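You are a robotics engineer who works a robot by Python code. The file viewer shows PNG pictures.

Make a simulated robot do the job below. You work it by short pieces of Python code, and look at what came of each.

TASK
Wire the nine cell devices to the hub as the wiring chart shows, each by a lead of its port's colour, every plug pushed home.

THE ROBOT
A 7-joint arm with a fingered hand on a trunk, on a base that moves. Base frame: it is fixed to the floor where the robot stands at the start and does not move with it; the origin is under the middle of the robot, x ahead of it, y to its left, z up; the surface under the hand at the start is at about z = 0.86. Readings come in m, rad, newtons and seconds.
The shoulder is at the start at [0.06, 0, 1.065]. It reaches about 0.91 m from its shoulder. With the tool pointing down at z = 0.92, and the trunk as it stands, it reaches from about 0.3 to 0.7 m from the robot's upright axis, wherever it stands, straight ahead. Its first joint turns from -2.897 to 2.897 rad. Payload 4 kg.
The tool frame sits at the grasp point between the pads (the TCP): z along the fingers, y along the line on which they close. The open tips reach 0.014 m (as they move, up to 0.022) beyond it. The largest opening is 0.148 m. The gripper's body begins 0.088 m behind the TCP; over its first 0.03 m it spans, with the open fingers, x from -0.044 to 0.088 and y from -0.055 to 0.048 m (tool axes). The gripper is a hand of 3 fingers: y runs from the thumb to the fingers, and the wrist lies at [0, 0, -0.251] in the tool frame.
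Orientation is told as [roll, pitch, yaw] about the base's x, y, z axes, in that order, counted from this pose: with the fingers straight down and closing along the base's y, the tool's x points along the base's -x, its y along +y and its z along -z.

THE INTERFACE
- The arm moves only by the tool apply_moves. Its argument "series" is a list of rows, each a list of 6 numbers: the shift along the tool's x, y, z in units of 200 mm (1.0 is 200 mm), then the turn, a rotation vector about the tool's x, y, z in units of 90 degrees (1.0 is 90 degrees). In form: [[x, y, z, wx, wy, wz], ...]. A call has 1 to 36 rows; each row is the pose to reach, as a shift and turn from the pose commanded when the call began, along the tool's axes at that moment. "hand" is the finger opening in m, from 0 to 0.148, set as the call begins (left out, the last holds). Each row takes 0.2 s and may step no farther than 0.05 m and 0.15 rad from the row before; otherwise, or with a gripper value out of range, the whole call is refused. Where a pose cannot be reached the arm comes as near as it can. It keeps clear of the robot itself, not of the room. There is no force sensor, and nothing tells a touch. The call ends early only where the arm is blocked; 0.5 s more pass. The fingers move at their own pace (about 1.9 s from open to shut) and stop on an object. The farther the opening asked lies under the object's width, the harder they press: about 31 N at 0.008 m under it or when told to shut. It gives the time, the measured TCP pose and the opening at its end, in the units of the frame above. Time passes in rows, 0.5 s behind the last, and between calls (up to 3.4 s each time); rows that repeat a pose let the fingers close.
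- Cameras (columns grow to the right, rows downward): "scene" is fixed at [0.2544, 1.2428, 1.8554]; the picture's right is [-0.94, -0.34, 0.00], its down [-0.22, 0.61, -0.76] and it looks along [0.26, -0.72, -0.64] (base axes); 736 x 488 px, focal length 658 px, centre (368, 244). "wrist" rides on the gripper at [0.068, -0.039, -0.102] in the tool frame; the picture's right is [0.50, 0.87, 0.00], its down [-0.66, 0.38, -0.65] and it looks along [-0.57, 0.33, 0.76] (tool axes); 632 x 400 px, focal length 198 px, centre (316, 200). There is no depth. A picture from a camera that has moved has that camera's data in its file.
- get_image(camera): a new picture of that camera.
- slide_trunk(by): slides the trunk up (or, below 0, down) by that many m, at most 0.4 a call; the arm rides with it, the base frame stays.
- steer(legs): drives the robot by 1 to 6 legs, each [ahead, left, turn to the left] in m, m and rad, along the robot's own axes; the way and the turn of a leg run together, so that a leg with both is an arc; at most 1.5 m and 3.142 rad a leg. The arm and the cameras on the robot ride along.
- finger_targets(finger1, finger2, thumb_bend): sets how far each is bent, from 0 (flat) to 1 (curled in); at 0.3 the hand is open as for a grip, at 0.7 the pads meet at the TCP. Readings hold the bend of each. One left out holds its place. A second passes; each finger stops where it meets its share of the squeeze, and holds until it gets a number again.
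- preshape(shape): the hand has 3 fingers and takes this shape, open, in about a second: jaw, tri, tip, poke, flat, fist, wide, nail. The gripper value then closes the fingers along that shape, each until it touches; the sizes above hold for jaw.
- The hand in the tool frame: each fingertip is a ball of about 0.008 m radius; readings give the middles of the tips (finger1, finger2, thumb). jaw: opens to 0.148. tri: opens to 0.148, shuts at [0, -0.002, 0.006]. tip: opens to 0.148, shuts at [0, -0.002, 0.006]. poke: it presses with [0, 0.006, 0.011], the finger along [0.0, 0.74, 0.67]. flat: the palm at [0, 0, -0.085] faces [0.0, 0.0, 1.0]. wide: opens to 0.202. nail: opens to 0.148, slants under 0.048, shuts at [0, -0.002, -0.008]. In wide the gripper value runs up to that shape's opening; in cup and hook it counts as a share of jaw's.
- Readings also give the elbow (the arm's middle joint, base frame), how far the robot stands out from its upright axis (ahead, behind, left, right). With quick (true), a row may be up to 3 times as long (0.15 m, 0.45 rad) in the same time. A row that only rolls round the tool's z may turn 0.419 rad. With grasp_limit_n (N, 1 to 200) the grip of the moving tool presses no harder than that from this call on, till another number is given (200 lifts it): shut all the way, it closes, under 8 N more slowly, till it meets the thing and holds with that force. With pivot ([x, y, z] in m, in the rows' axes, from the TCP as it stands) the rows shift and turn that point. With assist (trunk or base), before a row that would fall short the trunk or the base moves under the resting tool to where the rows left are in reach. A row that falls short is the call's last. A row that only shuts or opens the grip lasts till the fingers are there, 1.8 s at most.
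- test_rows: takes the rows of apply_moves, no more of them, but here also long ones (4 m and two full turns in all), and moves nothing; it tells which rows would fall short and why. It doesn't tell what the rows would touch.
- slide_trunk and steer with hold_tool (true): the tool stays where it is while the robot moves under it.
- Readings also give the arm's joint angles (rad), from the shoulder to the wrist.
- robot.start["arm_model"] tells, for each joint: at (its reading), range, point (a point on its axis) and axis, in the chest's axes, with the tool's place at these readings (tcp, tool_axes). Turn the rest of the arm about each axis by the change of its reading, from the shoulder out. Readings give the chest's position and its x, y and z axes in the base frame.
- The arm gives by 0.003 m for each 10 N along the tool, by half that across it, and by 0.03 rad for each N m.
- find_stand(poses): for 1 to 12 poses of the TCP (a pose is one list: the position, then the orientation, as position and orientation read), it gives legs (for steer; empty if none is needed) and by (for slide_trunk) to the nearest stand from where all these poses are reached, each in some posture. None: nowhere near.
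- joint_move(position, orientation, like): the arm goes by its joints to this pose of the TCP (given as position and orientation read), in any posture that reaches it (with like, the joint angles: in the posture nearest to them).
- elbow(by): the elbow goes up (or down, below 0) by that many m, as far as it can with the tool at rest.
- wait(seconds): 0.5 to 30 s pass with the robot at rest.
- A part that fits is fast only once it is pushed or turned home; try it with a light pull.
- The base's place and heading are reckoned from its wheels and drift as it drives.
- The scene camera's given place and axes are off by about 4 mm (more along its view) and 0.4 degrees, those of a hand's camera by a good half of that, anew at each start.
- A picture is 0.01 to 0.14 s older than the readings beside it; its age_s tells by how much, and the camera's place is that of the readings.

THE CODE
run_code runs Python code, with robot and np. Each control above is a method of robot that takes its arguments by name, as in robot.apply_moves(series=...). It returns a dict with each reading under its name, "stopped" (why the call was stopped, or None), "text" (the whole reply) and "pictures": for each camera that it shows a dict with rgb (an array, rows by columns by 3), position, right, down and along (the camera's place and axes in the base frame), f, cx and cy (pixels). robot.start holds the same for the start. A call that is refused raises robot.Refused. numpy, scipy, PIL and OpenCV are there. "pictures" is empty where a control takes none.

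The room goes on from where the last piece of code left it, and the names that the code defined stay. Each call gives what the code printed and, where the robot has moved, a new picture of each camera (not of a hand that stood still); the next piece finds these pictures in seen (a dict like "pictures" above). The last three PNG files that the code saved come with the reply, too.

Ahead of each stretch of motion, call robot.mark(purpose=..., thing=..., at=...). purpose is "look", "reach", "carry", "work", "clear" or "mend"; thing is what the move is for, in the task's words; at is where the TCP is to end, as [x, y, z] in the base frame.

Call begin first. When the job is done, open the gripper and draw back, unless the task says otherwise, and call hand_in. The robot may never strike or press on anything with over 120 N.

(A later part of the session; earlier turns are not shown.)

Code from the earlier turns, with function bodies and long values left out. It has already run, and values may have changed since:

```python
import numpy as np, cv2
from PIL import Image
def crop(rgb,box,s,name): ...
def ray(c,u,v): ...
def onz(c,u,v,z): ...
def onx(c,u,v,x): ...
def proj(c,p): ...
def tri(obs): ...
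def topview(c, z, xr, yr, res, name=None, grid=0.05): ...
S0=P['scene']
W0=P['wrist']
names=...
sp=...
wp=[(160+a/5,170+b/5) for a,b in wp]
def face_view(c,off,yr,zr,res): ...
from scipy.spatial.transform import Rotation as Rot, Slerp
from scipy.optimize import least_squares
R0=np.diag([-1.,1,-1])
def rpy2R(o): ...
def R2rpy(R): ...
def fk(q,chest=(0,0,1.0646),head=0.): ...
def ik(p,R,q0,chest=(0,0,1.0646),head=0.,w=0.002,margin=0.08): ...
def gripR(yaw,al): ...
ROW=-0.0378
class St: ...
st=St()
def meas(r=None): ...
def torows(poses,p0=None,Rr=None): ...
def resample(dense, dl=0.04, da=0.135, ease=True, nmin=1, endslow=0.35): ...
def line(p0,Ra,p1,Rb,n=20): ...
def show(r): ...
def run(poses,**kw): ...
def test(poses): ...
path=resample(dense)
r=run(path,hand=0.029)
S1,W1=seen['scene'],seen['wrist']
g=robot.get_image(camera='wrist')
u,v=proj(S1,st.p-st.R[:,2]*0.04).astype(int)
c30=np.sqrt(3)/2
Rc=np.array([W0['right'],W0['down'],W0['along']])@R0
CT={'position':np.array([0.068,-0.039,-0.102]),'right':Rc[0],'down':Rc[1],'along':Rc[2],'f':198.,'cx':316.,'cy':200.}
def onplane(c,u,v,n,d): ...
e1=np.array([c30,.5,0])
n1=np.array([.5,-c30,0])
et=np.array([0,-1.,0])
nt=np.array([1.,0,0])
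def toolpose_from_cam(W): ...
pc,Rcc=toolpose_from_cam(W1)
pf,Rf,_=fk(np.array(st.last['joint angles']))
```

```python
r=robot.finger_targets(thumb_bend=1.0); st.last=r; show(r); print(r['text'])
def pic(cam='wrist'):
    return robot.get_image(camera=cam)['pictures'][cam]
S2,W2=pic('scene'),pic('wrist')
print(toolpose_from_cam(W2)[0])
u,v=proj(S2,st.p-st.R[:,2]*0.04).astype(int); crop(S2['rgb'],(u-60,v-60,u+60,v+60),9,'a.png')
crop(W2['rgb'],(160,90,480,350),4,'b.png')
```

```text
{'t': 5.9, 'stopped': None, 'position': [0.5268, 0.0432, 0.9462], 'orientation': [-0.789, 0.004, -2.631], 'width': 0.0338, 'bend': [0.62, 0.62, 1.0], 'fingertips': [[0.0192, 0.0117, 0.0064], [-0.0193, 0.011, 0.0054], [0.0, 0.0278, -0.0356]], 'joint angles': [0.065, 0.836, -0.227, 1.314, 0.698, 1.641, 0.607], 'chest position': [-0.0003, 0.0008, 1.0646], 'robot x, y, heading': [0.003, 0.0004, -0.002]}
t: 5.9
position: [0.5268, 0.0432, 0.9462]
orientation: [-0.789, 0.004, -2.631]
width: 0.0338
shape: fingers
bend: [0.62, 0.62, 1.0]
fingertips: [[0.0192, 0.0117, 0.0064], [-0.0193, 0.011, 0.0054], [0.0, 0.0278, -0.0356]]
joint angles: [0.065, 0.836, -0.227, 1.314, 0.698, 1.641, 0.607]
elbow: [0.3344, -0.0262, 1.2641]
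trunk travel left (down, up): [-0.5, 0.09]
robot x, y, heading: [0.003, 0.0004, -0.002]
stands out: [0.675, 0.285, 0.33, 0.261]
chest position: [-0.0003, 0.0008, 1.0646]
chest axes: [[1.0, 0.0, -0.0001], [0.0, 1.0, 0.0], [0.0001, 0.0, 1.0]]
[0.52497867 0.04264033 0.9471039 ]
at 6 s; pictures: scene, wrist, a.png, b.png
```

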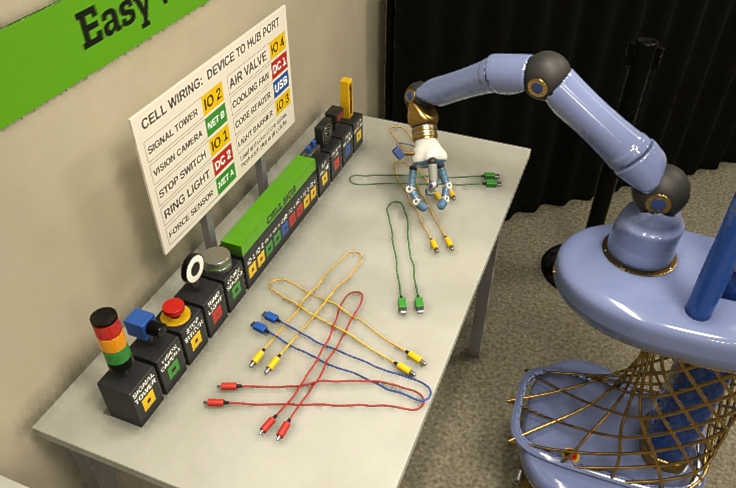

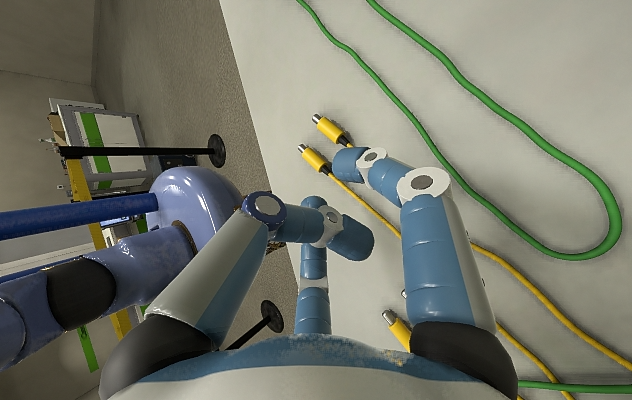

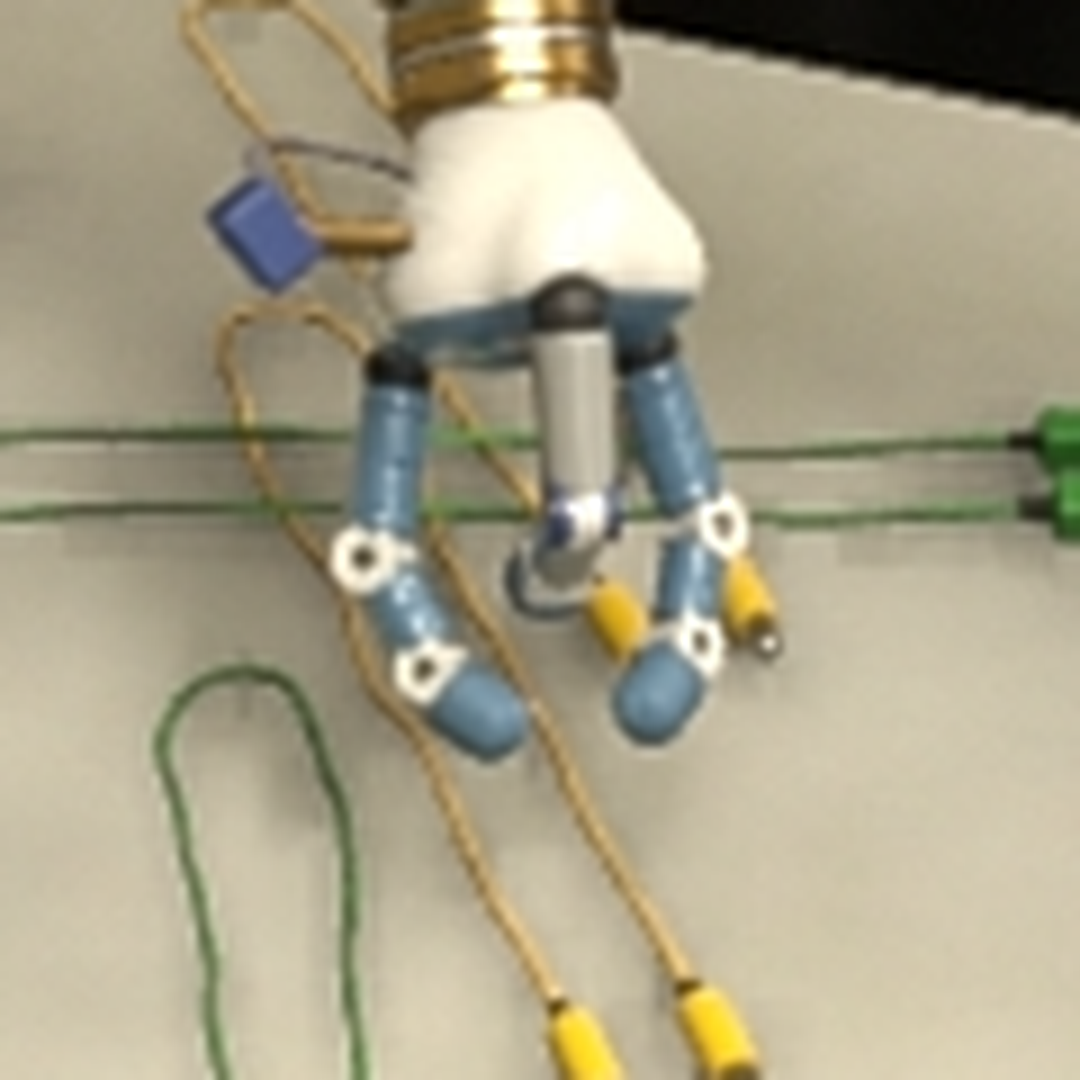

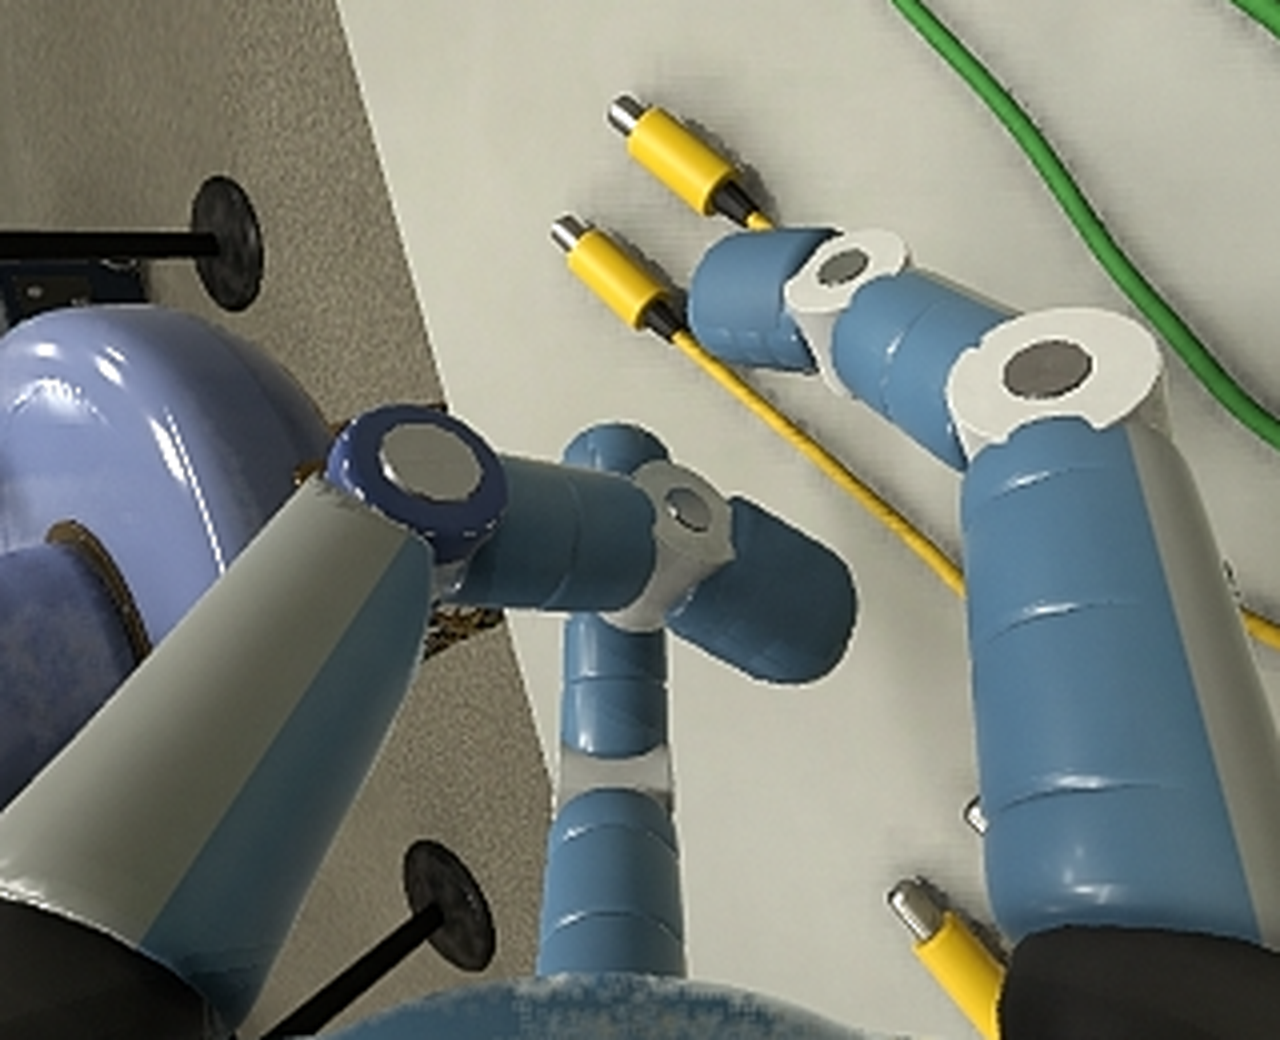

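```python
from scipy.spatial import ConvexHull
def colp(rgb,col):
    a=rgb.astype(float);R_,G,B=a[...,0],a[...,1],a[...,2];M=a.max(-1)+12
    if col=='Y': s=(np.minimum(R_,G*1.15)-B)/M; lo,hi=0.16,0.62; s=np.where(G>0.55*R_,s,0)
    if col=='R': s=(R_-G)/M; lo,hi=0.06,0.55; s=np.where(G-B<0.25*R_,s,0)
    if col=='G': s=(G-R_)/M; lo,hi=0.04,0.42; s=np.where(G>B,s,0)
    if col=='B': s=(B-R_)/M; lo,hi=0.05,0.62
    return np.clip((s-lo)/(hi-lo),0,1)
# plug frame: origin at the middle of the body's front face, x toward the tip
DIM={'Y':dict(kind='cyl',L=0.029,w=0.0150,h=0.0150,tl=0.012,tw=0.009,th=0.009,bl=0.011),
     'R':dict(kind='cyl',L=0.028,w=0.013,h=0.013,tl=0.011,tw=0.0055,th=0.0055,bl=0.011),
     'G':dict(kind='box',L=0.028,w=0.018,h=0.015,tl=0.013,tw=0.012,th=0.008,bl=0.011),
     'B':dict(kind='box',L=0.028,w=0.019,h=0.010,tl=0.011,tw=0.012,th=0.0045,bl=0.011)}
def ring(kind,x,w,h,ch=0.001):
    if kind=='cyl':
        a=np.linspace(0,2*np.pi,32,endpoint=False); return np.stack([np.full(32,x),w/2*np.cos(a),h/2*np.sin(a)],1)
    return np.array([[x,sy*(w/2-c1),sz*(h/2-c2)] for sy in(-1,1) for sz in(-1,1) for c1,c2 in((0,ch),(ch,0))])
def parts(d):
    k=d['kind'];c=0.0008
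    body=np.vstack([ring(k,0,d['w']-2*c,d['h']-2*c),ring(k,-c,d['w'],d['h']),ring(k,-d['L']+c,d['w'],d['h']),ring(k,-d['L'],d['w']-2*c,d['h']-2*c)])
    tip=np.vstack([ring(k,0,d['tw'],d['th'],0.0004),ring(k,d['tl'],d['tw'],d['th'],0.0004)])
    boot=np.vstack([ring('cyl',-d['L'],0.009,0.009),ring('cyl',-d['L']-d['bl'],0.006,0.006)])
    cord=np.vstack([ring('cyl',-d['L']-d['bl']+0.001,0.007,0.007),ring('cyl',-d['L']-d['bl']-0.025,0.016,0.016)])
    return body,tip,boot,cord
def PR(yaw,pitch=0,roll=0): # pitch>0: nose up
    return Rot.from_euler('ZYX',[yaw,-pitch,roll]).as_matrix()
def sdist(uv,G):
    eq=ConvexHull(uv).equations
    return (G@eq[:,:2].T+eq[:,2]).max(-1)
def plug_resid(c,col,p,Rp,d=None,mask=None,pad=5):
    # returns a function of (p,R,dims) giving image residuals
    d=d or DIM[col]; body,tip,boot,cord=parts(d)
    uv=proj(c,body@Rp.T+p); H,Wd=c['rgb'].shape[:2]
    x0,y0=np.maximum(np.floor(uv.min(0)-pad),0).astype(int); x1,y1=np.minimum(np.ceil(uv.max(0)+pad),[Wd,H]).astype(int)
    G=np.stack(np.meshgrid(np.arange(x0,x1)+.5,np.arange(y0,y1)+.5),-1).reshape(-1,2)
    pr=colp(c['rgb'][y0:y1,x0:x1],col).ravel()
    w=(sdist(uv,G)<pad).astype(float)
    w*=sdist(proj(c,cord@Rp.T+p),G)>0
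    if mask is not None: w*=~mask[y0:y1,x0:x1].ravel()
    k=w>0;G=G[k];pr=pr[k]
    sg=0.42
    def fn(p,Rp,d=d):
        body,tip,boot,_=parts(d)
        S=lambda v:1/(1+np.exp(np.clip(sdist(proj(c,v@Rp.T+p),G)/sg,-30,30)))
        m=S(body); cx=(c['position']-p)@Rp[:,0]
        if cx>0: m=m*(1-S(tip))
        if cx<-d['L']: m=m*(1-S(boot))
        return m-pr
    return fn
def overlay(c,items,box,s,name=None):
    x0,y0,x1,y1=[int(b) for b in box]; x0=max(x0,0);y0=max(y0,0);x1=min(x1,c['rgb'].shape[1]);y1=min(y1,c['rgb'].shape[0])
    im=np.array(Image.fromarray(c['rgb'][y0:y1,x0:x1]).resize(((x1-x0)*s,(y1-y0)*s),Image.BICUBIC))
    for pts,colr in items:
        uv=(proj(c,pts)-[x0,y0])*s-0.5
        if len(uv)>2: uv=uv[ConvexHull(uv).vertices]; cv2.polylines(im,[np.round(uv*16).astype(np.int32)],True,colr,1,cv2.LINE_AA,4)
        else:
            for q in uv: cv2.drawMarker(im,tuple(int(round(x)) for x in q),colr,cv2.MARKER_CROSS,11,1)
    if name: Image.fromarray(im).save(name)
    return im
def plug_items(col,p,Rp,d=None):
    b,t,bo,_=parts(d or DIM[col]); return [(b@Rp.T+p,(255,0,255)),(t@Rp.T+p,(0,255,255)),(bo@Rp.T+p,(0,255,255))]
def around(c,p,h):
    u,v=proj(c,p); return (u-h,v-h,u+h,v+h)
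x=np.array([0.496,0.100,2.08,0.463,0.083,2.1,0.871,0.029,0.015])
for it in range(3):
    d=dict(DIM['Y'],L=x[7],w=x[8],h=x[8])
    fs=[(plug_resid(c,'Y',np.r_[x[3*i:3*i+2],x[6]],PR(x[3*i+2]),d,pad=(6 if c is W2 else 3)),i) for c in (W2,W0,S0) for i in (0,1)]
    def F(x):
        d=dict(DIM['Y'],L=x[7],w=x[8],h=x[8])
        return np.concatenate([fn(np.r_[x[3*i:3*i+2],x[6]],PR(x[3*i+2]),d) for fn,i in fs])
    x=least_squares(F,x,x_scale=[1e-3,1e-3,.03]*2+[1e-3]*3,diff_step=None).x; print(x.round(4))
d=dict(DIM['Y'],L=x[7],w=x[8],h=x[8])
its=sum([plug_items('Y',np.r_[x[3*i:3*i+2],x[6]],PR(x[3*i+2]),d) for i in (0,1)],[])
overlay(W2,its,(285,105,365,185),12,'a.png');overlay(W0,its,(335,135,375,165),20,'b.png');overlay(S0,its,(420,228,465,262),20,'c.png');
```

```text
[0.4942 0.1103 2.1583 0.4635 0.0899 2.1623 0.8679 0.03   0.0147]
[0.494  0.1107 2.1541 0.4633 0.0902 2.1593 0.8679 0.0303 0.0146]
[0.494  0.1107 2.1541 0.4633 0.0902 2.1593 0.8679 0.0303 0.0146]
at 6 s; pictures: a.png, b.png, c.png
```

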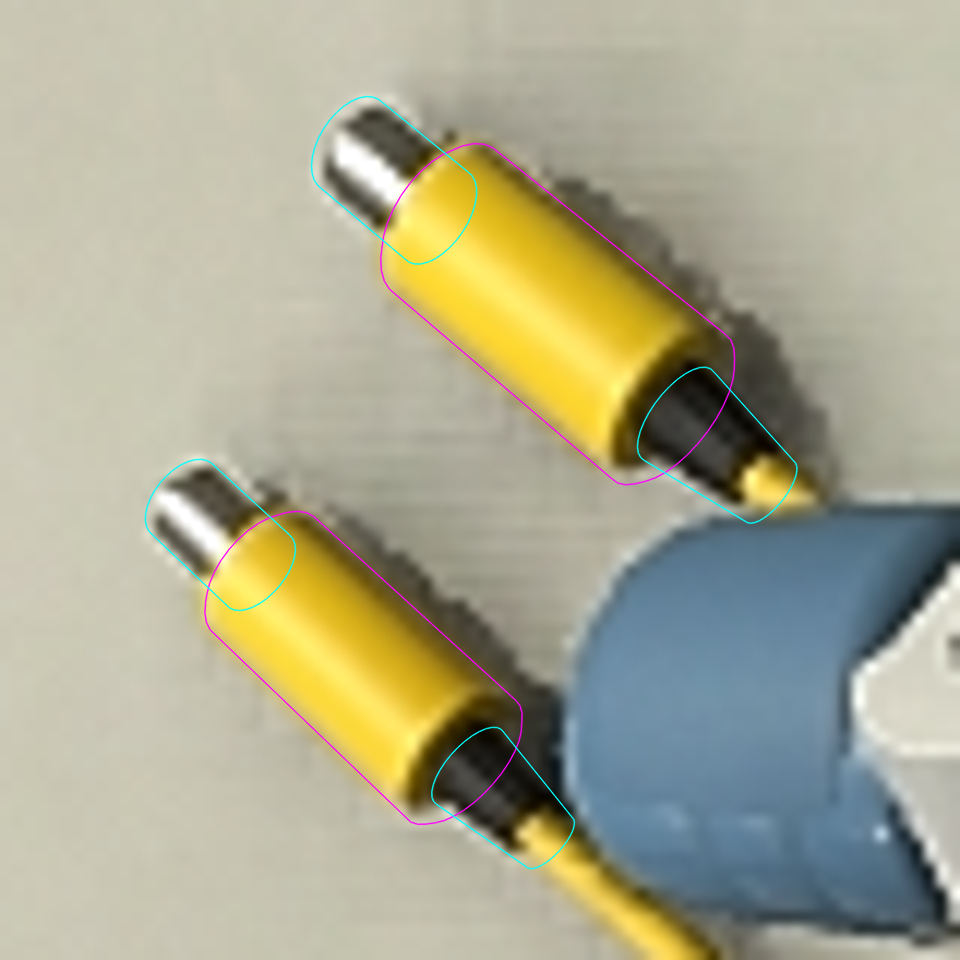

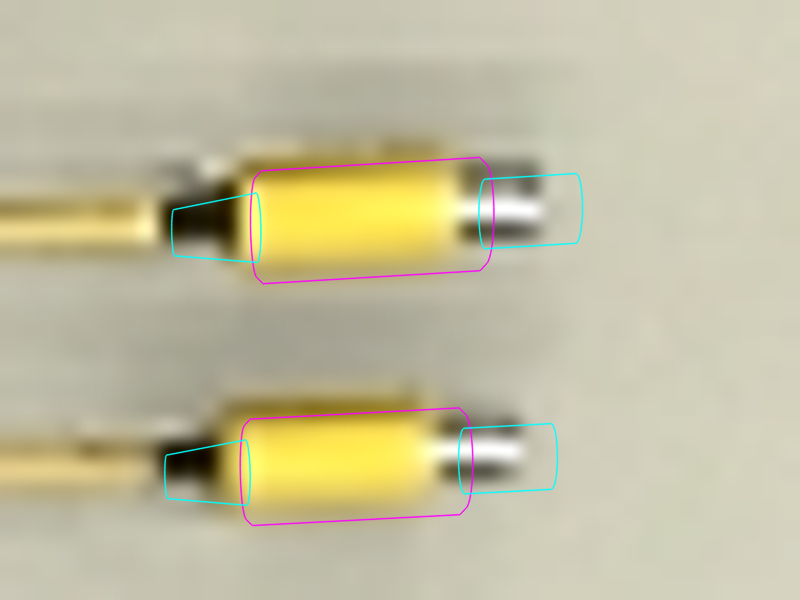

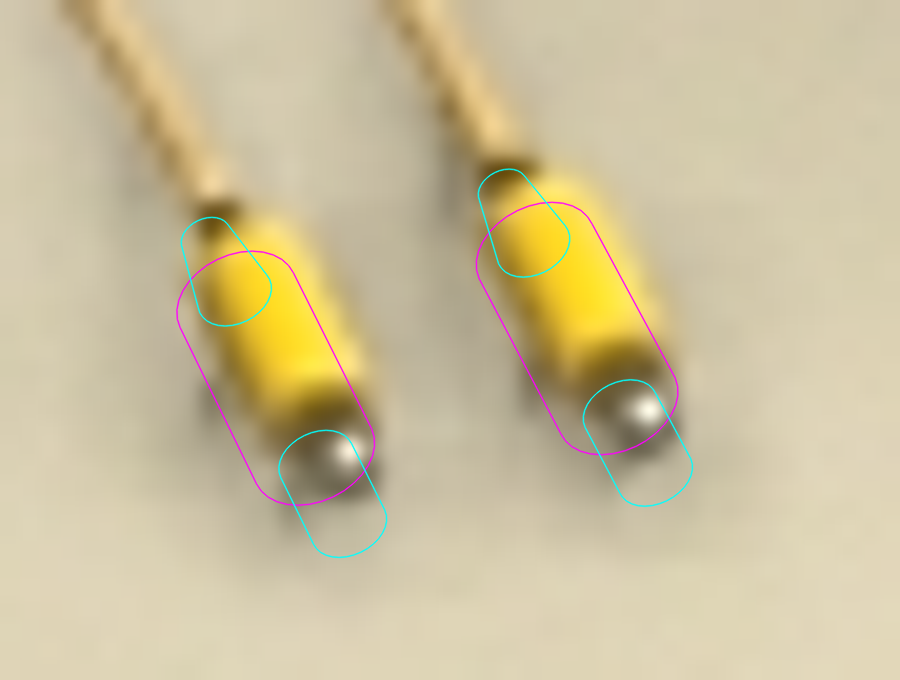

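```python
AL=np.radians(38); PIN=np.array([0,0.0095,0.0045]); UP=np.array([0,0,1.])
VIEWS=[]
def snap(tag=''):
    W=pic('wrist'); W['read']=st.last; W['cmd']=(st.p.copy(),st.R.copy()); W['tag']=tag; VIEWS.append(W)
    pc,Rcc=toolpose_from_cam(W); pm,Rm=meas(); 
    pf,Rf,_=fk(np.array(st.last['joint angles']),st.last['chest position'],np.arctan2(st.last['chest axes'][0][1],st.last['chest axes'][0][0]))
    rv=lambda R:Rot.from_matrix(R@st.R.T).as_rotvec().round(4)
    print('vs cmd: cam',((pc-st.p)*1e3).round(1),rv(Rcc),'read',((pm-st.p)*1e3).round(1),rv(Rm),'fk',((pf-st.p)*1e3).round(1),rv(Rf))
    return W
W0['read']=robot.start; W2['read']=st.last
def hdir(yaw): return np.array([np.cos(yaw),np.sin(yaw),0])
yw=2.155; f=hdir(yw); Rg=gripR(yw,AL)
g=np.array([0.495,0.110,0.871])-0.021*f
pp=g-0.008*f+0.022*UP-Rg@PIN
robot.mark(purpose='reach',thing='yellow lead, first plug',at=list(g-Rg@PIN))
r=run(resample(line(st.p,st.R,pp,Rg),dl=0.025))
W3=snap(); S3=pic('scene')
crop(W3['rgb'],(260,110,400,250),8,'a.png')
```

```text
t 7.4 rows 5 err mm [-0.6 -0.3  1.8] rad [-0.004  0.003 -0.002] q [-0.073, 0.787, -0.222, 1.487, 0.649, 1.417, 0.586] 
vs cmd: cam [-2.2 -1.9 -0. ] [-0.0025  0.0028 -0.0026] read [-0.6 -0.3  1.8] [-0.0038  0.0035 -0.0016] fk [-1.7 -0.5  1.4] [-0.0038  0.003  -0.0012]
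at 7 s; pictures: scene, wrist, a.png
```

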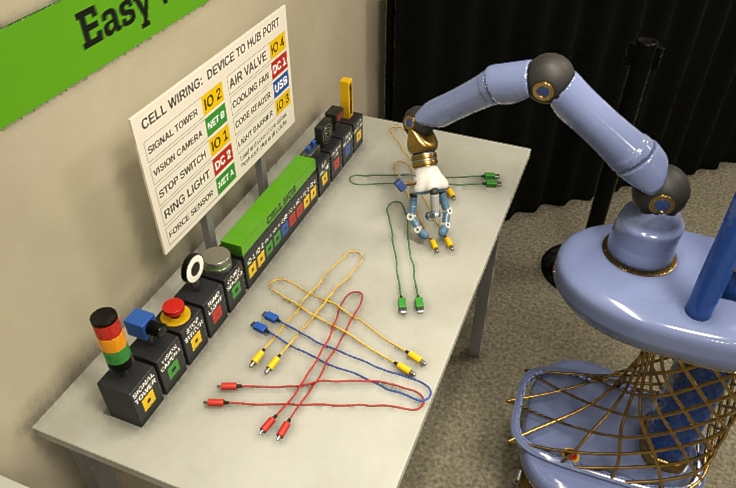

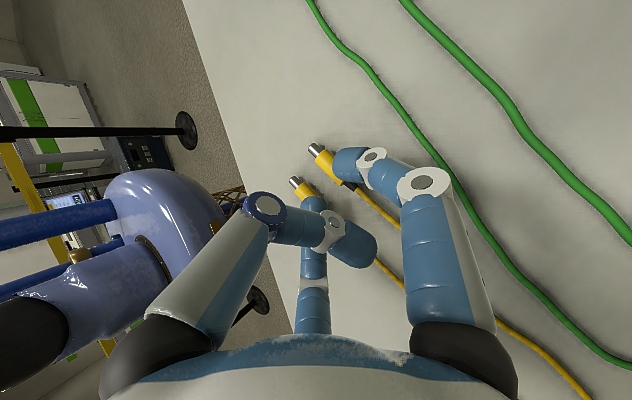

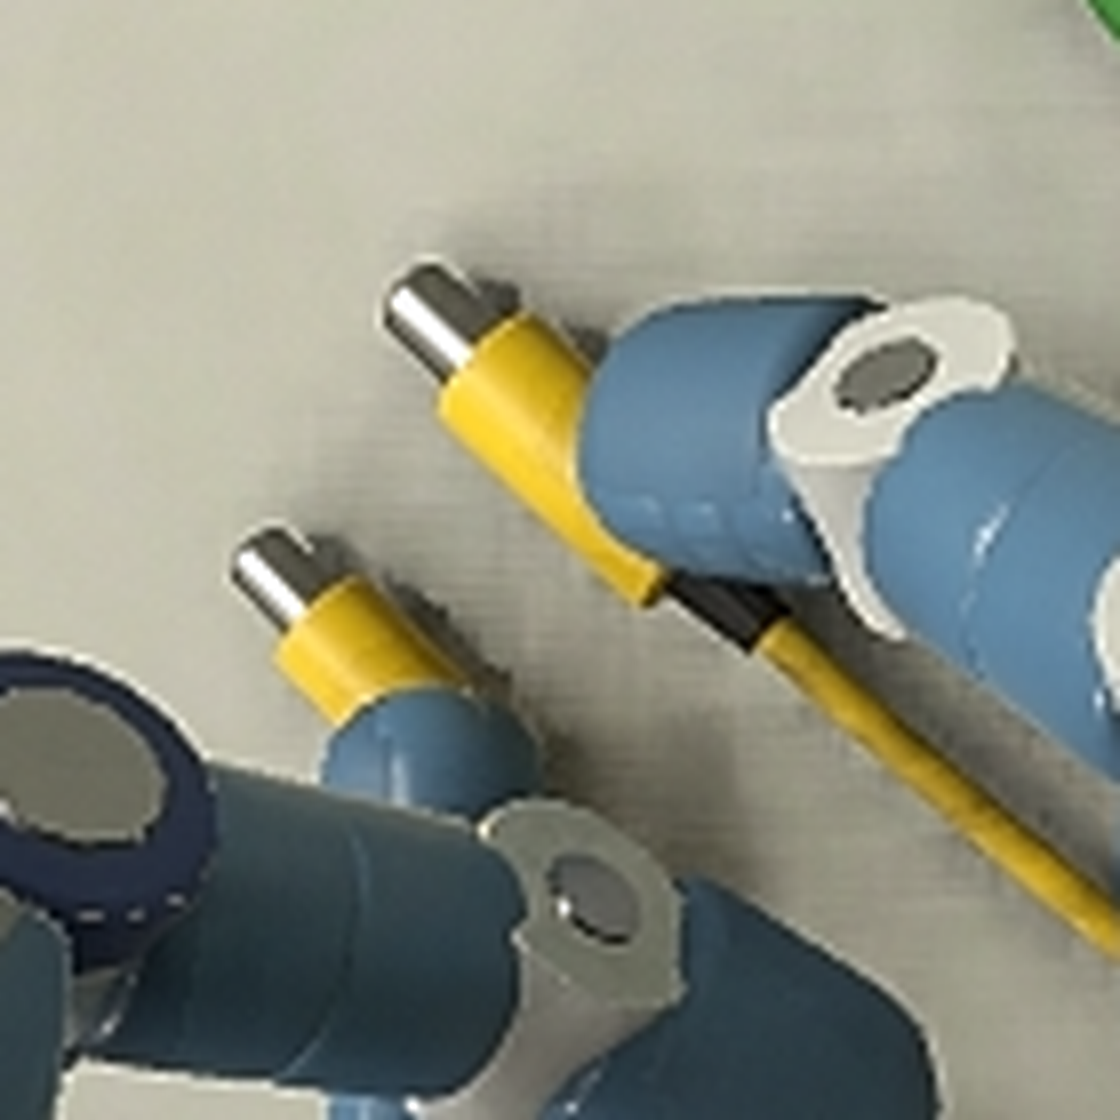

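```python
def fmask(c):
    a=c['rgb'].astype(float); m=(a[...,2]>a[...,0]*1.18+4)&(a[...,1]>0.66*a[...,2])&(a[...,2]>a[...,1]*1.02)
    m=cv2.morphologyEx(m.astype(np.uint8),cv2.MORPH_OPEN,np.ones((3,3),np.uint8))
    return cv2.dilate(m,np.ones((4,4),np.uint8))>0
def best_tool(W):
    r=W['read']; pm,Rm=meas(r); pc,Rcc=toolpose_from_cam(W)
    pf,Rf,_=fk(np.array(r['joint angles']),r['chest position'],np.arctan2(r['chest axes'][0][1],r['chest axes'][0][0]))
    return 0.6*pm+0.3*pf+0.1*pc, Rot.from_matrix([Rm,Rf,Rcc]).mean().as_matrix()
MNT=np.zeros(6); SCN=np.zeros(6)
def wcam(W,p=None,R=None,m=None):
    m=MNT if m is None else m
    if p is None: p,R=best_tool(W)
    A=(R@Rot.from_rotvec(m[3:]).as_matrix()@Rc.T).T
    return dict(position=p+R@(CT['position']+m[:3]),right=A[0],down=A[1],along=A[2],f=198.,cx=316.,cy=200.,rgb=W['rgb'])
def scam(S,m=None):
    m=SCN if m is None else m
    A=np.array([S['right'],S['down'],S['along']]);U,_,Vt=np.linalg.svd(A);A=U@Vt
    A=A@Rot.from_rotvec(m[3:]).as_matrix().T
    return dict(position=S['position']+m[:3],right=A[0],down=A[1],along=A[2],f=S['f'],cx=S['cx'],cy=S['cy'],rgb=S['rgb'])
def fit_flat(c,col,xy,yaw,z,mask=None,pad=4,its=3,free=()):
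    x=np.array([xy[0],xy[1],yaw,0,0,0]);d0=DIM[col]
    def un(x):
        d=dict(d0)
        if 'dims' in free: d.update(L=d0['L']+x[3],w=d0['w']+x[4],h=d0['h']+(x[4] if d0['kind']=='cyl' else x[5]))
        return np.r_[x[:2],z],PR(x[2]),d
    for it in range(its):
        fn=plug_resid(c,col,*un(x),mask=mask,pad=pad+(4 if it==0 else 0))
        s=least_squares(lambda x:np.r_[fn(*un(x)),x[3:]*100],x,x_scale=[1e-3,1e-3,.03,1e-3,1e-3,1e-3]);x=s.x
    return x,np.sqrt(np.mean(s.fun**2))
DIM['Y'].update(L=0.030,w=0.0145,h=0.0145,tw=0.008,th=0.008,bl=0.010)
obs={}
init={'Y3a':('Y',(0.494,0.109),2.15),'Y3b':('Y',(0.463,0.089),2.15),'Y4a':('Y',(0.535,-0.089),2.15),'Y4b':('Y',(0.508,-0.114),2.15),
      'G1a':('G',(0.511,0.309),1.9),'G1b':('G',(0.477,0.298),1.9),'G2a':('G',(0.415,-0.203),3.35),'G2b':('G',(0.424,-0.237),3.35)}
for vn,c in [('W0',wcam(W0)),('S0',scam(S0)),('W2',wcam(W2)),('W3',wcam(W3))]:
    for n,(col,xy,yw_) in init.items():
        if vn in('W2','W3') and not n.startswith('Y3'): continue
        x,e=fit_flat(c,col,xy,yw_,0.869,mask=fmask(c) if vn in('W2','W3') else None,pad=4 if vn in('W2','W3') else 2,free=('dims',) if vn=='W2' else ())
        print(vn,n,x.round(4),round(e,3))
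        back=0.004 if n.startswith('Y3') else 0.014
        obs[vn,n]=proj(c,np.r_[x[:2],0.869]-back*hdir(x[2]))
```

```text
W0 Y3a [0.497  0.1045 2.1191 0.     0.     0.    ] 0.185
W0 Y3b [0.4665 0.0847 2.161  0.     0.     0.    ] 0.205
W0 Y4a [ 0.5352 -0.0832  2.2602  0.      0.      0.    ] 0.179
W0 Y4b [ 0.5087 -0.1081  2.1596  0.      0.      0.    ] 0.183
W0 G1a [0.513  0.3154 1.8729 0.     0.     0.    ] 0.19
W0 G1b [0.4798 0.302  1.8873 0.     0.     0.    ] 0.187
W0 G2a [ 0.4145 -0.2016  3.428   0.      0.      0.    ] 0.156
W0 G2b [ 0.4255 -0.2357  3.4277  0.      0.      0.    ] 0.162
S0 Y3a [0.4934 0.1063 2.1779 0.     0.     0.    ] 0.133
S0 Y3b [0.4632 0.0866 2.196  0.     0.     0.    ] 0.135
S0 Y4a [ 0.5326 -0.0831  2.3068  0.      0.      0.    ] 0.15
S0 Y4b [ 0.5064 -0.1075  2.2025  0.      0.      0.    ] 0.15
S0 G1a [0.5112 0.3155 1.8504 0.     0.     0.    ] 0.218
S0 G1b [0.4788 0.3024 1.8143 0.     0.     0.    ] 0.205
S0 G2a [ 0.418  -0.2116  3.3952  0.      0.      0.    ] 0.362
S0 G2b [ 0.4218 -0.2243  3.2552  0.      0.      0.    ] 0.362
W2 Y3a [ 4.9640e-01  1.1090e-01  2.1652e+00  3.0000e-04 -1.0000e-04  0.0000e+00] 0.118
W2 Y3b [ 4.6590e-01  9.0700e-02  2.1719e+00  5.0000e-04 -0.0000e+00  0.0000e+00] 0.125
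W3 Y3a [0.4963 0.1105 2.1605 0.     0.     0.    ] 0.113
W3 Y3b [0.4658 0.0907 2.0964 0.     0.     0.    ] 0.179
at 7 s; pictures: none, as the robot has not moved
```

```python
for n,s_,w_ in zip(names,sp,wp): obs['S0',n]=np.array(s_); obs['W0',n]=np.array(w_)
obs.pop(('S0','G2a'));obs.pop(('S0','G2b'));obs.pop(('W0','G2a'));obs.pop(('W0','G2b'))
VW={'W0':W0,'W2':W2,'W3':W3}
pl=['Y3a','Y3b','Y4a','Y4b','G1a','G1b']
soff=dict(zip(names,[0.518,0.443,0.368,0.293,0.218]+[0.152-0.038*i for i in range(9)]+[-0.218,-0.293,-0.368,-0.443]))
def rowpt(rw,n): 
    return np.array([rw[0]-np.sin(rw[3])*soff[n],rw[1]+np.cos(rw[3])*soff[n],rw[2]])
BT={k:best_tool(v) for k,v in VW.items()}
f2pts=[((0.0222,0.004),314.1),((0.045,-0.025),313.9),((0.043,-0.07),313.25)]
def BA(x):
    m,sc,rw,zt,gap=x[:6],x[6:12],x[12:16],x[16],x[17]; xy=x[18:30].reshape(-1,2); dp=x[30:].reshape(-1,6)
    cams={'S0':scam(S0,sc)}
    for i,k in enumerate(VW): cams[k]=wcam(VW[k],BT[k][0]+dp[i,:3],Rot.from_rotvec(dp[i,3:]).as_matrix()@BT[k][1],m)
    res=[m[:3]/0.0015,m[3:]/0.0025,sc[:3]/0.003,sc[3:]/0.004,(dp[:,:3]/0.0005).ravel(),(dp[:,3:]/0.0012).ravel()]
    for (v,n),uv in obs.items():
        if n in pl: p=np.r_[xy[pl.index(n)],zt]
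        else:
            p=rowpt(rw,n)
            if abs(soff[n])>0.2: p=p+np.array([0,np.sign(soff[n])*gap,0])
        res.append((proj(cams[v],p)-uv)/0.3)
    ct=wcam(W0,np.zeros(3),np.eye(3),m)
    res.append(np.array([(proj(ct,[-c30*r_,0.5*r_,z_])[0]-u_)/0.25 for (r_,z_),u_ in f2pts]))
    return np.concatenate(res)
x0=np.r_[np.zeros(12),0.837,0.189,0.9,ROW,0.869,0,np.array([init[n][1] for n in pl]).ravel(),np.zeros(18)]
s=least_squares(BA,x0,x_scale=1e-3);x=s.x;sd=np.sqrt(np.diag(np.linalg.inv(s.jac.T@s.jac)))
np.set_printoptions(suppress=True,linewidth=200)
print('chi',np.sum(s.fun**2),len(s.fun)-len(x));print('mount',x[:6].round(4),sd[:6].round(4));print('scene',x[6:12].round(4),sd[6:12].round(4));print('row',x[12:18].round(4),sd[12:18].round(4));print(x[18:30].round(4));print(x[30:].reshape(-1,6).round(4))
MNT=x[:6].copy();SCN=x[6:12].copy()
```

```text
chi 63.8275268840479 89
mount [-0.0016  0.0021 -0.0003 -0.0006  0.0001 -0.0013] [0.0007 0.0004 0.0012 0.0013 0.0019 0.0019]
scene [ 0.0002  0.0037  0.0027  0.0006 -0.0023  0.0001] [0.0025 0.0019 0.0024 0.0012 0.0024 0.0019]
row [ 0.8392  0.1919  0.9021 -0.0378  0.8696  0.0016] [0.0009 0.0011 0.0016 0.002  0.0012 0.0005]
[ 0.4994  0.1044  0.4692  0.0846  0.5453 -0.0914  0.5178 -0.117   0.5181  0.3045  0.4851  0.2911]
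[[ 0.      0.0001 -0.0001 -0.      0.0002  0.0002]
 [-0.      0.      0.      0.      0.     -0.    ]
 [ 0.     -0.0002 -0.     -0.     -0.      0.    ]]
at 7 s; pictures: none, as the robot has not moved
```

```python
ZT=0.8623; TIPO=np.array([0,0.011,0.006])
c=wcam(W3); x,e=fit_flat(c,'Y',(0.4964,0.1105),2.16,ZT+0.00725,mask=fmask(c)); print(x.round(4),e)
yw=x[2]; f=hdir(yw); Rg=gripR(yw,AL)
g=np.r_[x[:2],ZT+0.0085]-0.0215*f
pb,Rb=best_tool(W3); lag=pb-st.p; print(lag)
pp=g-Rg@TIPO-lag
r=run(resample(line(st.p,st.R,pp,Rg),dl=0.008))
W4=snap(); show(r); c=wcam(W4); x4,e=fit_flat(c,'Y',x[:2],yw,ZT+0.00725,mask=fmask(c)); print(x4.round(4),e)
pb,Rb=best_tool(W4); print('tips mid',pb+Rb@TIPO,'want',g)
overlay(c,plug_items('Y',np.r_[x4[:2],ZT+0.00725],PR(x4[2])),(260,110,400,250),8,'a.png');
```

```text
[0.4972 0.108  2.164  0.     0.     0.    ] 0.12175080810230443
[-0.00110124 -0.00053818  0.00148408]
t 8.8 rows 5 err mm [ 0.7 -0.7 -0.4] rad [-0.004  0.001 -0.003] q [-0.077, 0.833, -0.209, 1.484, 0.658, 1.379, 0.567] 
vs cmd: cam [-0.3 -0.3 -1. ] [-0.0025  0.0014 -0.0017] read [ 0.7 -0.7 -0.4] [-0.0044  0.0007 -0.0026] fk [-0.3  0.7 -1. ] [-0.0023  0.0042 -0.0002]
{'t': 8.8, 'stopped': None, 'position': [0.5082, 0.0941, 0.8804], 'orientation': [-0.66, -0.003, -2.551], 'width': 0.0363, 'bend': [0.63, 0.63, 1.0], 'fingertips': [[0.0186, 0.0105, 0.0058], [-0.0189, 0.0103, 0.0057], [0.0, 0.0293, -0.0384]], 'joint angles': [-0.077, 0.833, -0.209, 1.484, 0.658, 1.379, 0.567], 'chest position': [-0.0004, 0.0008, 1.0647], 'robot x, y, heading': [0.003, 0.0004, -0.002]}
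[0.4973 0.1086 2.1422 0.     0.     0.    ] 0.11558483328686198
tips mid [0.51055468 0.09041391 0.86869021] want [0.50921519 0.09014216 0.8708    ]
at 9 s; pictures: scene, wrist, a.png
```

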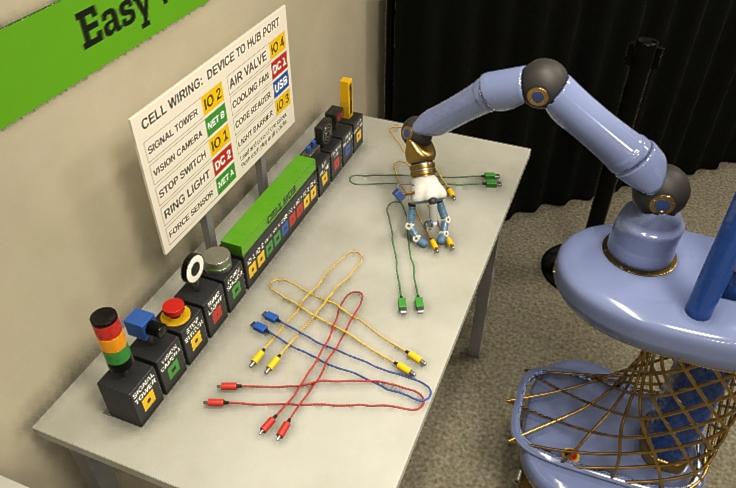

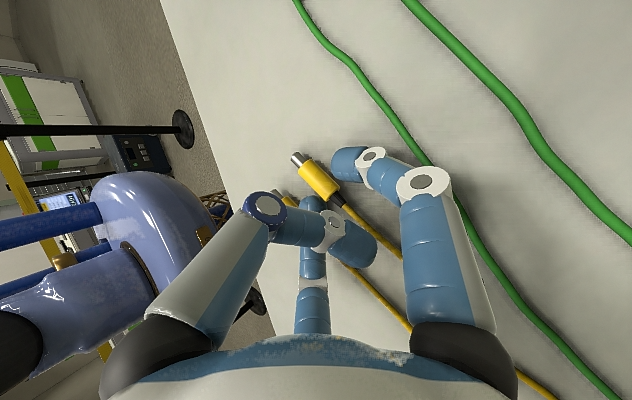

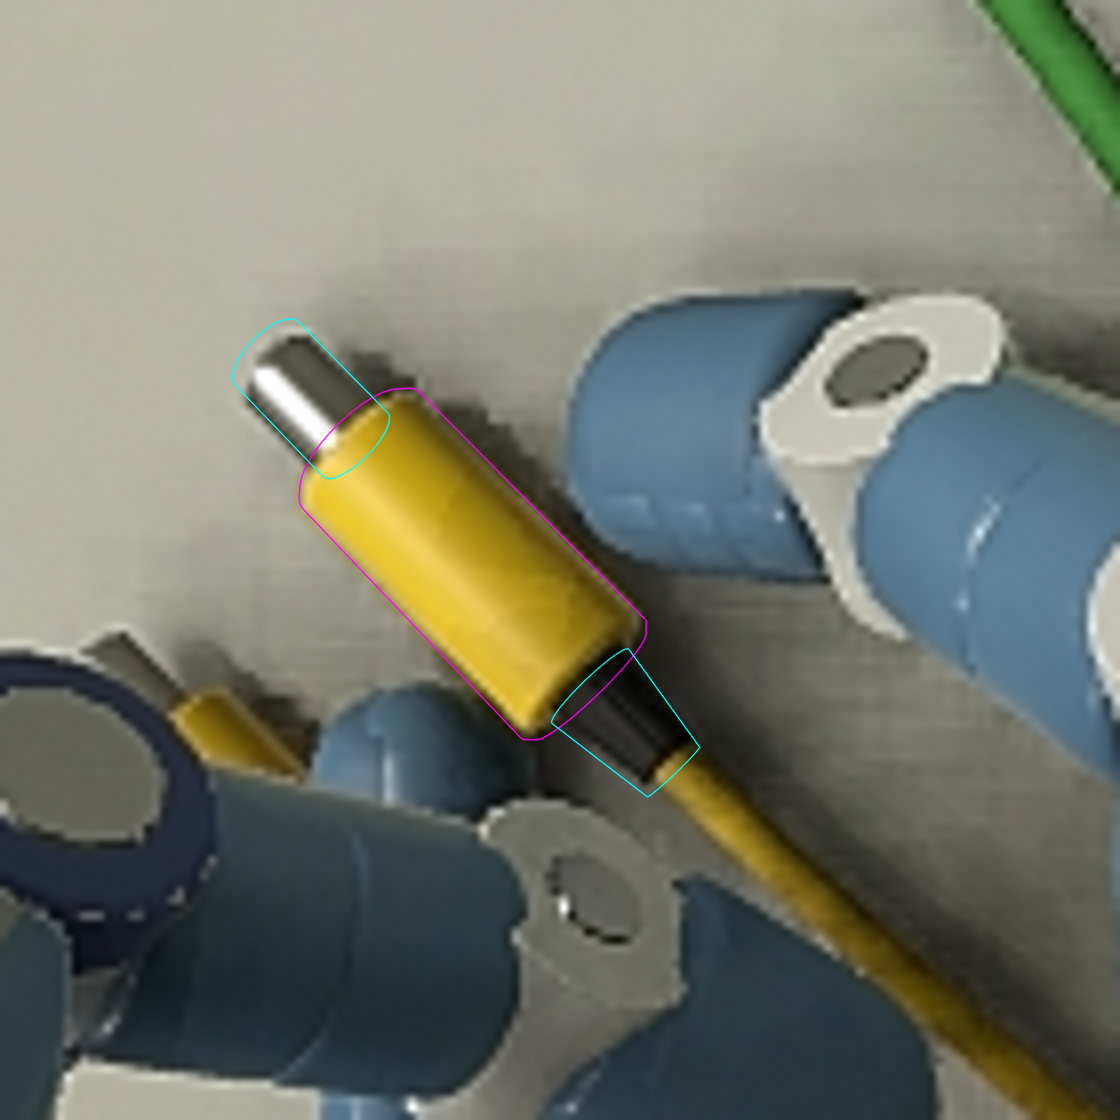

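```python
r=robot.finger_targets(finger1=0.72,finger2=0.72); st.last=r; show(r)
W5=snap(); c=wcam(W5); x5,e=fit_flat(c,'Y',x4[:2],yw,ZT+0.00725,mask=fmask(c)); print(x5.round(4),e)
overlay(c,plug_items('Y',np.r_[x5[:2],ZT+0.00725],PR(x5[2])),(260,110,400,250),8,'a.png');
```

```text
{'t': 10.1, 'stopped': None, 'position': [0.5074, 0.0935, 0.8794], 'orientation': [-0.66, -0.003, -2.551], 'width': 0.0377, 'bend': [0.66, 0.66, 1.0], 'fingertips': [[0.0125, 0.0062, 0.0083], [-0.0122, 0.0054, 0.0083], [0.0, 0.0293, -0.0384]], 'joint angles': [-0.077, 0.833, -0.209, 1.485, 0.658, 1.377, 0.567], 'chest position': [-0.0004, 0.0008, 1.0646], 'robot x, y, heading': [0.003, 0.0004, -0.002]}
vs cmd: cam [-0.9 -1.  -0.8] [-0.0021  0.0025 -0.003 ] read [-0.1 -1.3 -1.4] [-0.0044  0.0007 -0.0026] fk [-0.3  0.6 -1.5] [-0.0032  0.0035 -0.001 ]
[0.4973 0.1115 2.1435 0.     0.     0.    ] 0.11159783296708385
at 10 s; pictures: scene, wrist, a.png
```

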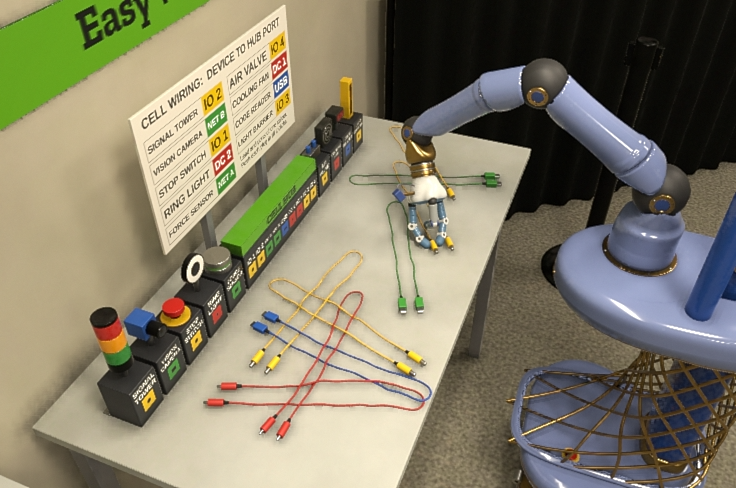

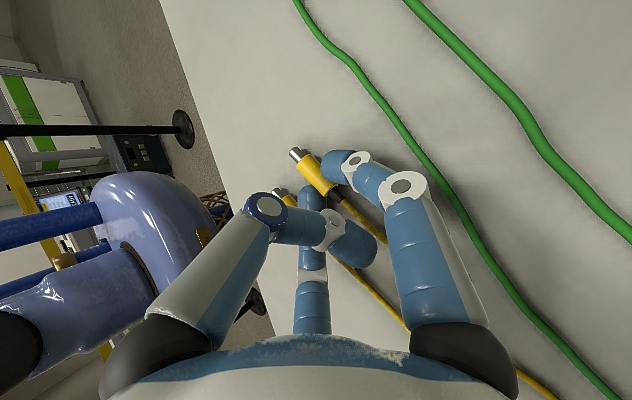

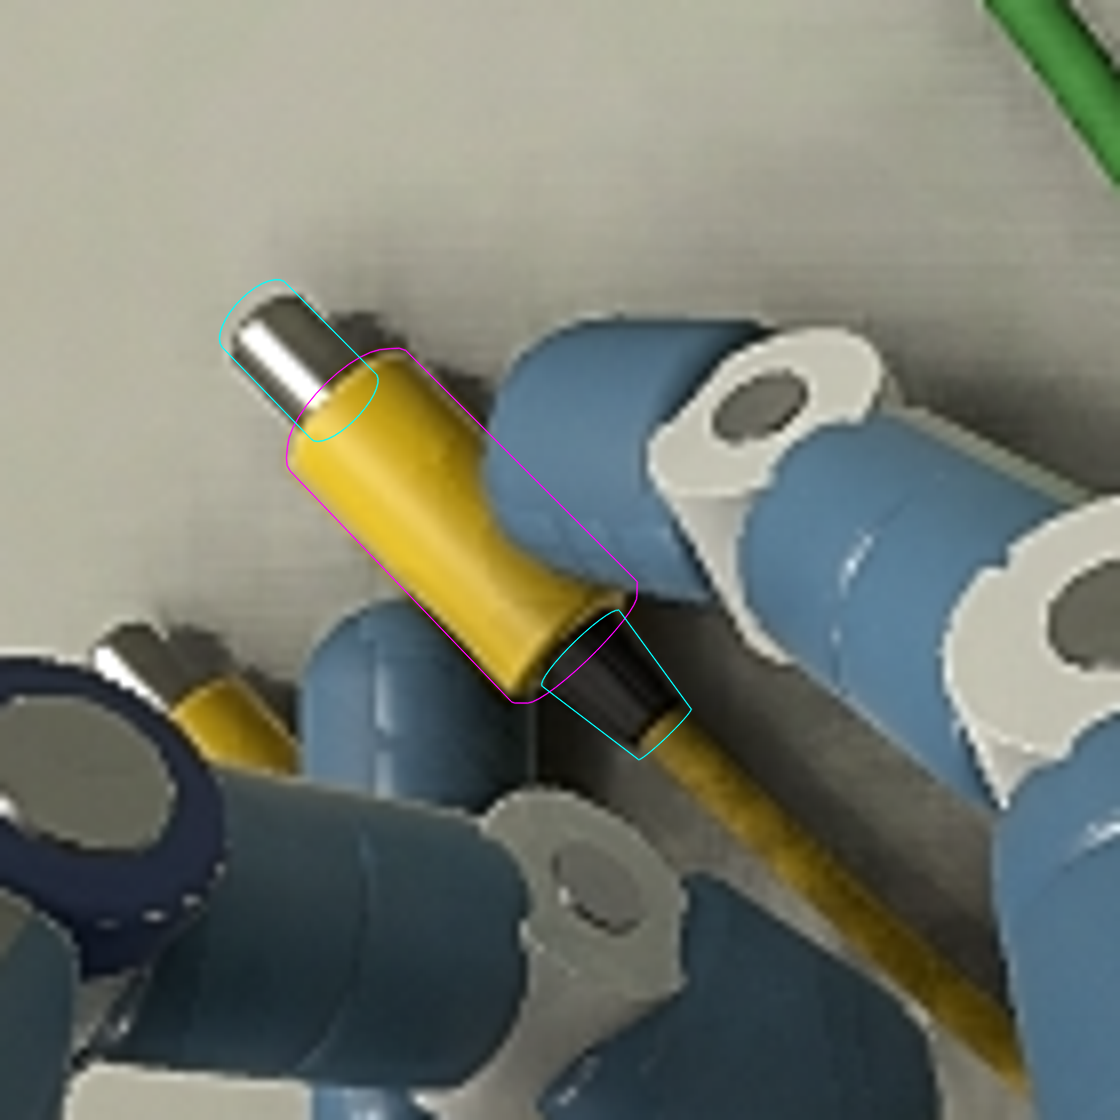

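```python
def tcam(W): return wcam(W,np.zeros(3),np.eye(3))
GF=gripR(0,AL).T   # grip frame (forward,left,up) in tool axes
def inhand(W,col,x0=None,lat=(0,0.0005),free_roll=False,mask=None,its=3,verbose=True):
    # x: front-face centre in the grip frame (origin TCP), yaw, pitch, roll
    c=tcam(W); mask=fmask(c) if mask is None else mask
    x=np.array([0.02,0,-0.011,0,0,0]) if x0 is None else np.array(x0,float)
    un=lambda x:(GF@x[:3],GF@PR(*x[3:]))
    for it in range(its):
        fn=plug_resid(c,col,*un(x),mask=mask,pad=4+(5 if it==0 else 0))
        def F(x):
            mid=x[:3]-0.02*PR(*x[3:])[:,0]
            return np.r_[fn(*un(x))/0.35,(mid[1]-lat[0])/lat[1],x[3]/0.08,x[4]/0.08,x[5]/(0.05 if free_roll else 0.001)]
        s=least_squares(F,x,x_scale=[1e-3]*3+[.03]*3);x=s.x
    sd=np.sqrt(np.diag(np.linalg.inv(s.jac.T@s.jac)))
    if verbose: print('in hand mm',(x[:3]*1e3).round(2),'ypr',x[3:].round(3),'sd',(sd[:3]*1e3).round(2),sd[3:].round(3),'rms',round(np.sqrt(np.mean(s.fun**2))*0.35,3))
    return x
def hand_items(col,x): return plug_items(col,GF@x[:3],GF@PR(*x[3:]))
h5=inhand(W5,'Y'); inhand(W5,'Y',lat=(0,0.01))
print('tips',(np.array(st.last['fingertips'])@GF*1e3).round(1))
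robot.mark(purpose='carry',thing='yellow lead, first plug, to hub port IO 4',at=[0.81,0.04,0.91])
r=run(resample(line(st.p,st.R,st.p+0.04*UP,st.R),dl=0.015))
W6=snap(); show(r); h6=inhand(W6,'Y',h5); inhand(W6,'Y',h5,lat=(0,0.01))
overlay(tcam(W6),hand_items('Y',h6),(260,110,400,250),8,'a.png');
```

```text
in hand mm [ 20.38  -0.51 -11.49] ypr [-0.006 -0.028 -0.   ] sd [0.21 0.23 0.37] [0.012 0.017 0.001] rms 0.104
in hand mm [ 20.17  -0.71 -11.16] ypr [ 0.002 -0.04  -0.   ] sd [0.28 0.27 0.46] [0.014 0.019 0.001] rms 0.103
tips [[  0.2 -12.5 -10.4]
 [  0.9  12.2  -9.9]
 [-46.7   0.   12.2]]
t 11.4 rows 5 err mm [0.2 1.3 0.7] rad [-0.004  0.001 -0.003] q [-0.08, 0.763, -0.215, 1.471, 0.639, 1.445, 0.614] 
vs cmd: cam [ 0.6 -0.2 -1.5] [-0.0034  0.0022 -0.0022] read [0.2 1.3 0.7] [-0.0044  0.0007 -0.0026] fk [ 0.4  0.5 -0.3] [-0.0033  0.0027 -0.0021]
{'t': 11.4, 'stopped': None, 'position': [0.5077, 0.0961, 0.9215], 'orientation': [-0.66, -0.003, -2.551], 'width': 0.0382, 'bend': [0.65, 0.66, 1.0], 'fingertips': [[0.0141, 0.007, 0.0083], [-0.0122, 0.0054, 0.0083], [0.0, 0.0293, -0.0384]], 'joint angles': [-0.08, 0.763, -0.215, 1.471, 0.639, 1.445, 0.614], 'chest position': [-0.0002, 0.0009, 1.0646], 'robot x, y, heading': [0.003, 0.0004, -0.002]}
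in hand mm [ 19.58  -0.29 -11.82] ypr [ 0.041 -0.059 -0.   ] sd [0.23 0.24 0.39] [0.011 0.016 0.001] rms 0.176
in hand mm [17.29 -2.17 -8.43] ypr [ 0.112 -0.152 -0.   ] sd [0.32 0.31 0.53] [0.011 0.015 0.001] rms 0.19
at 11 s; pictures: scene, wrist, a.png
```

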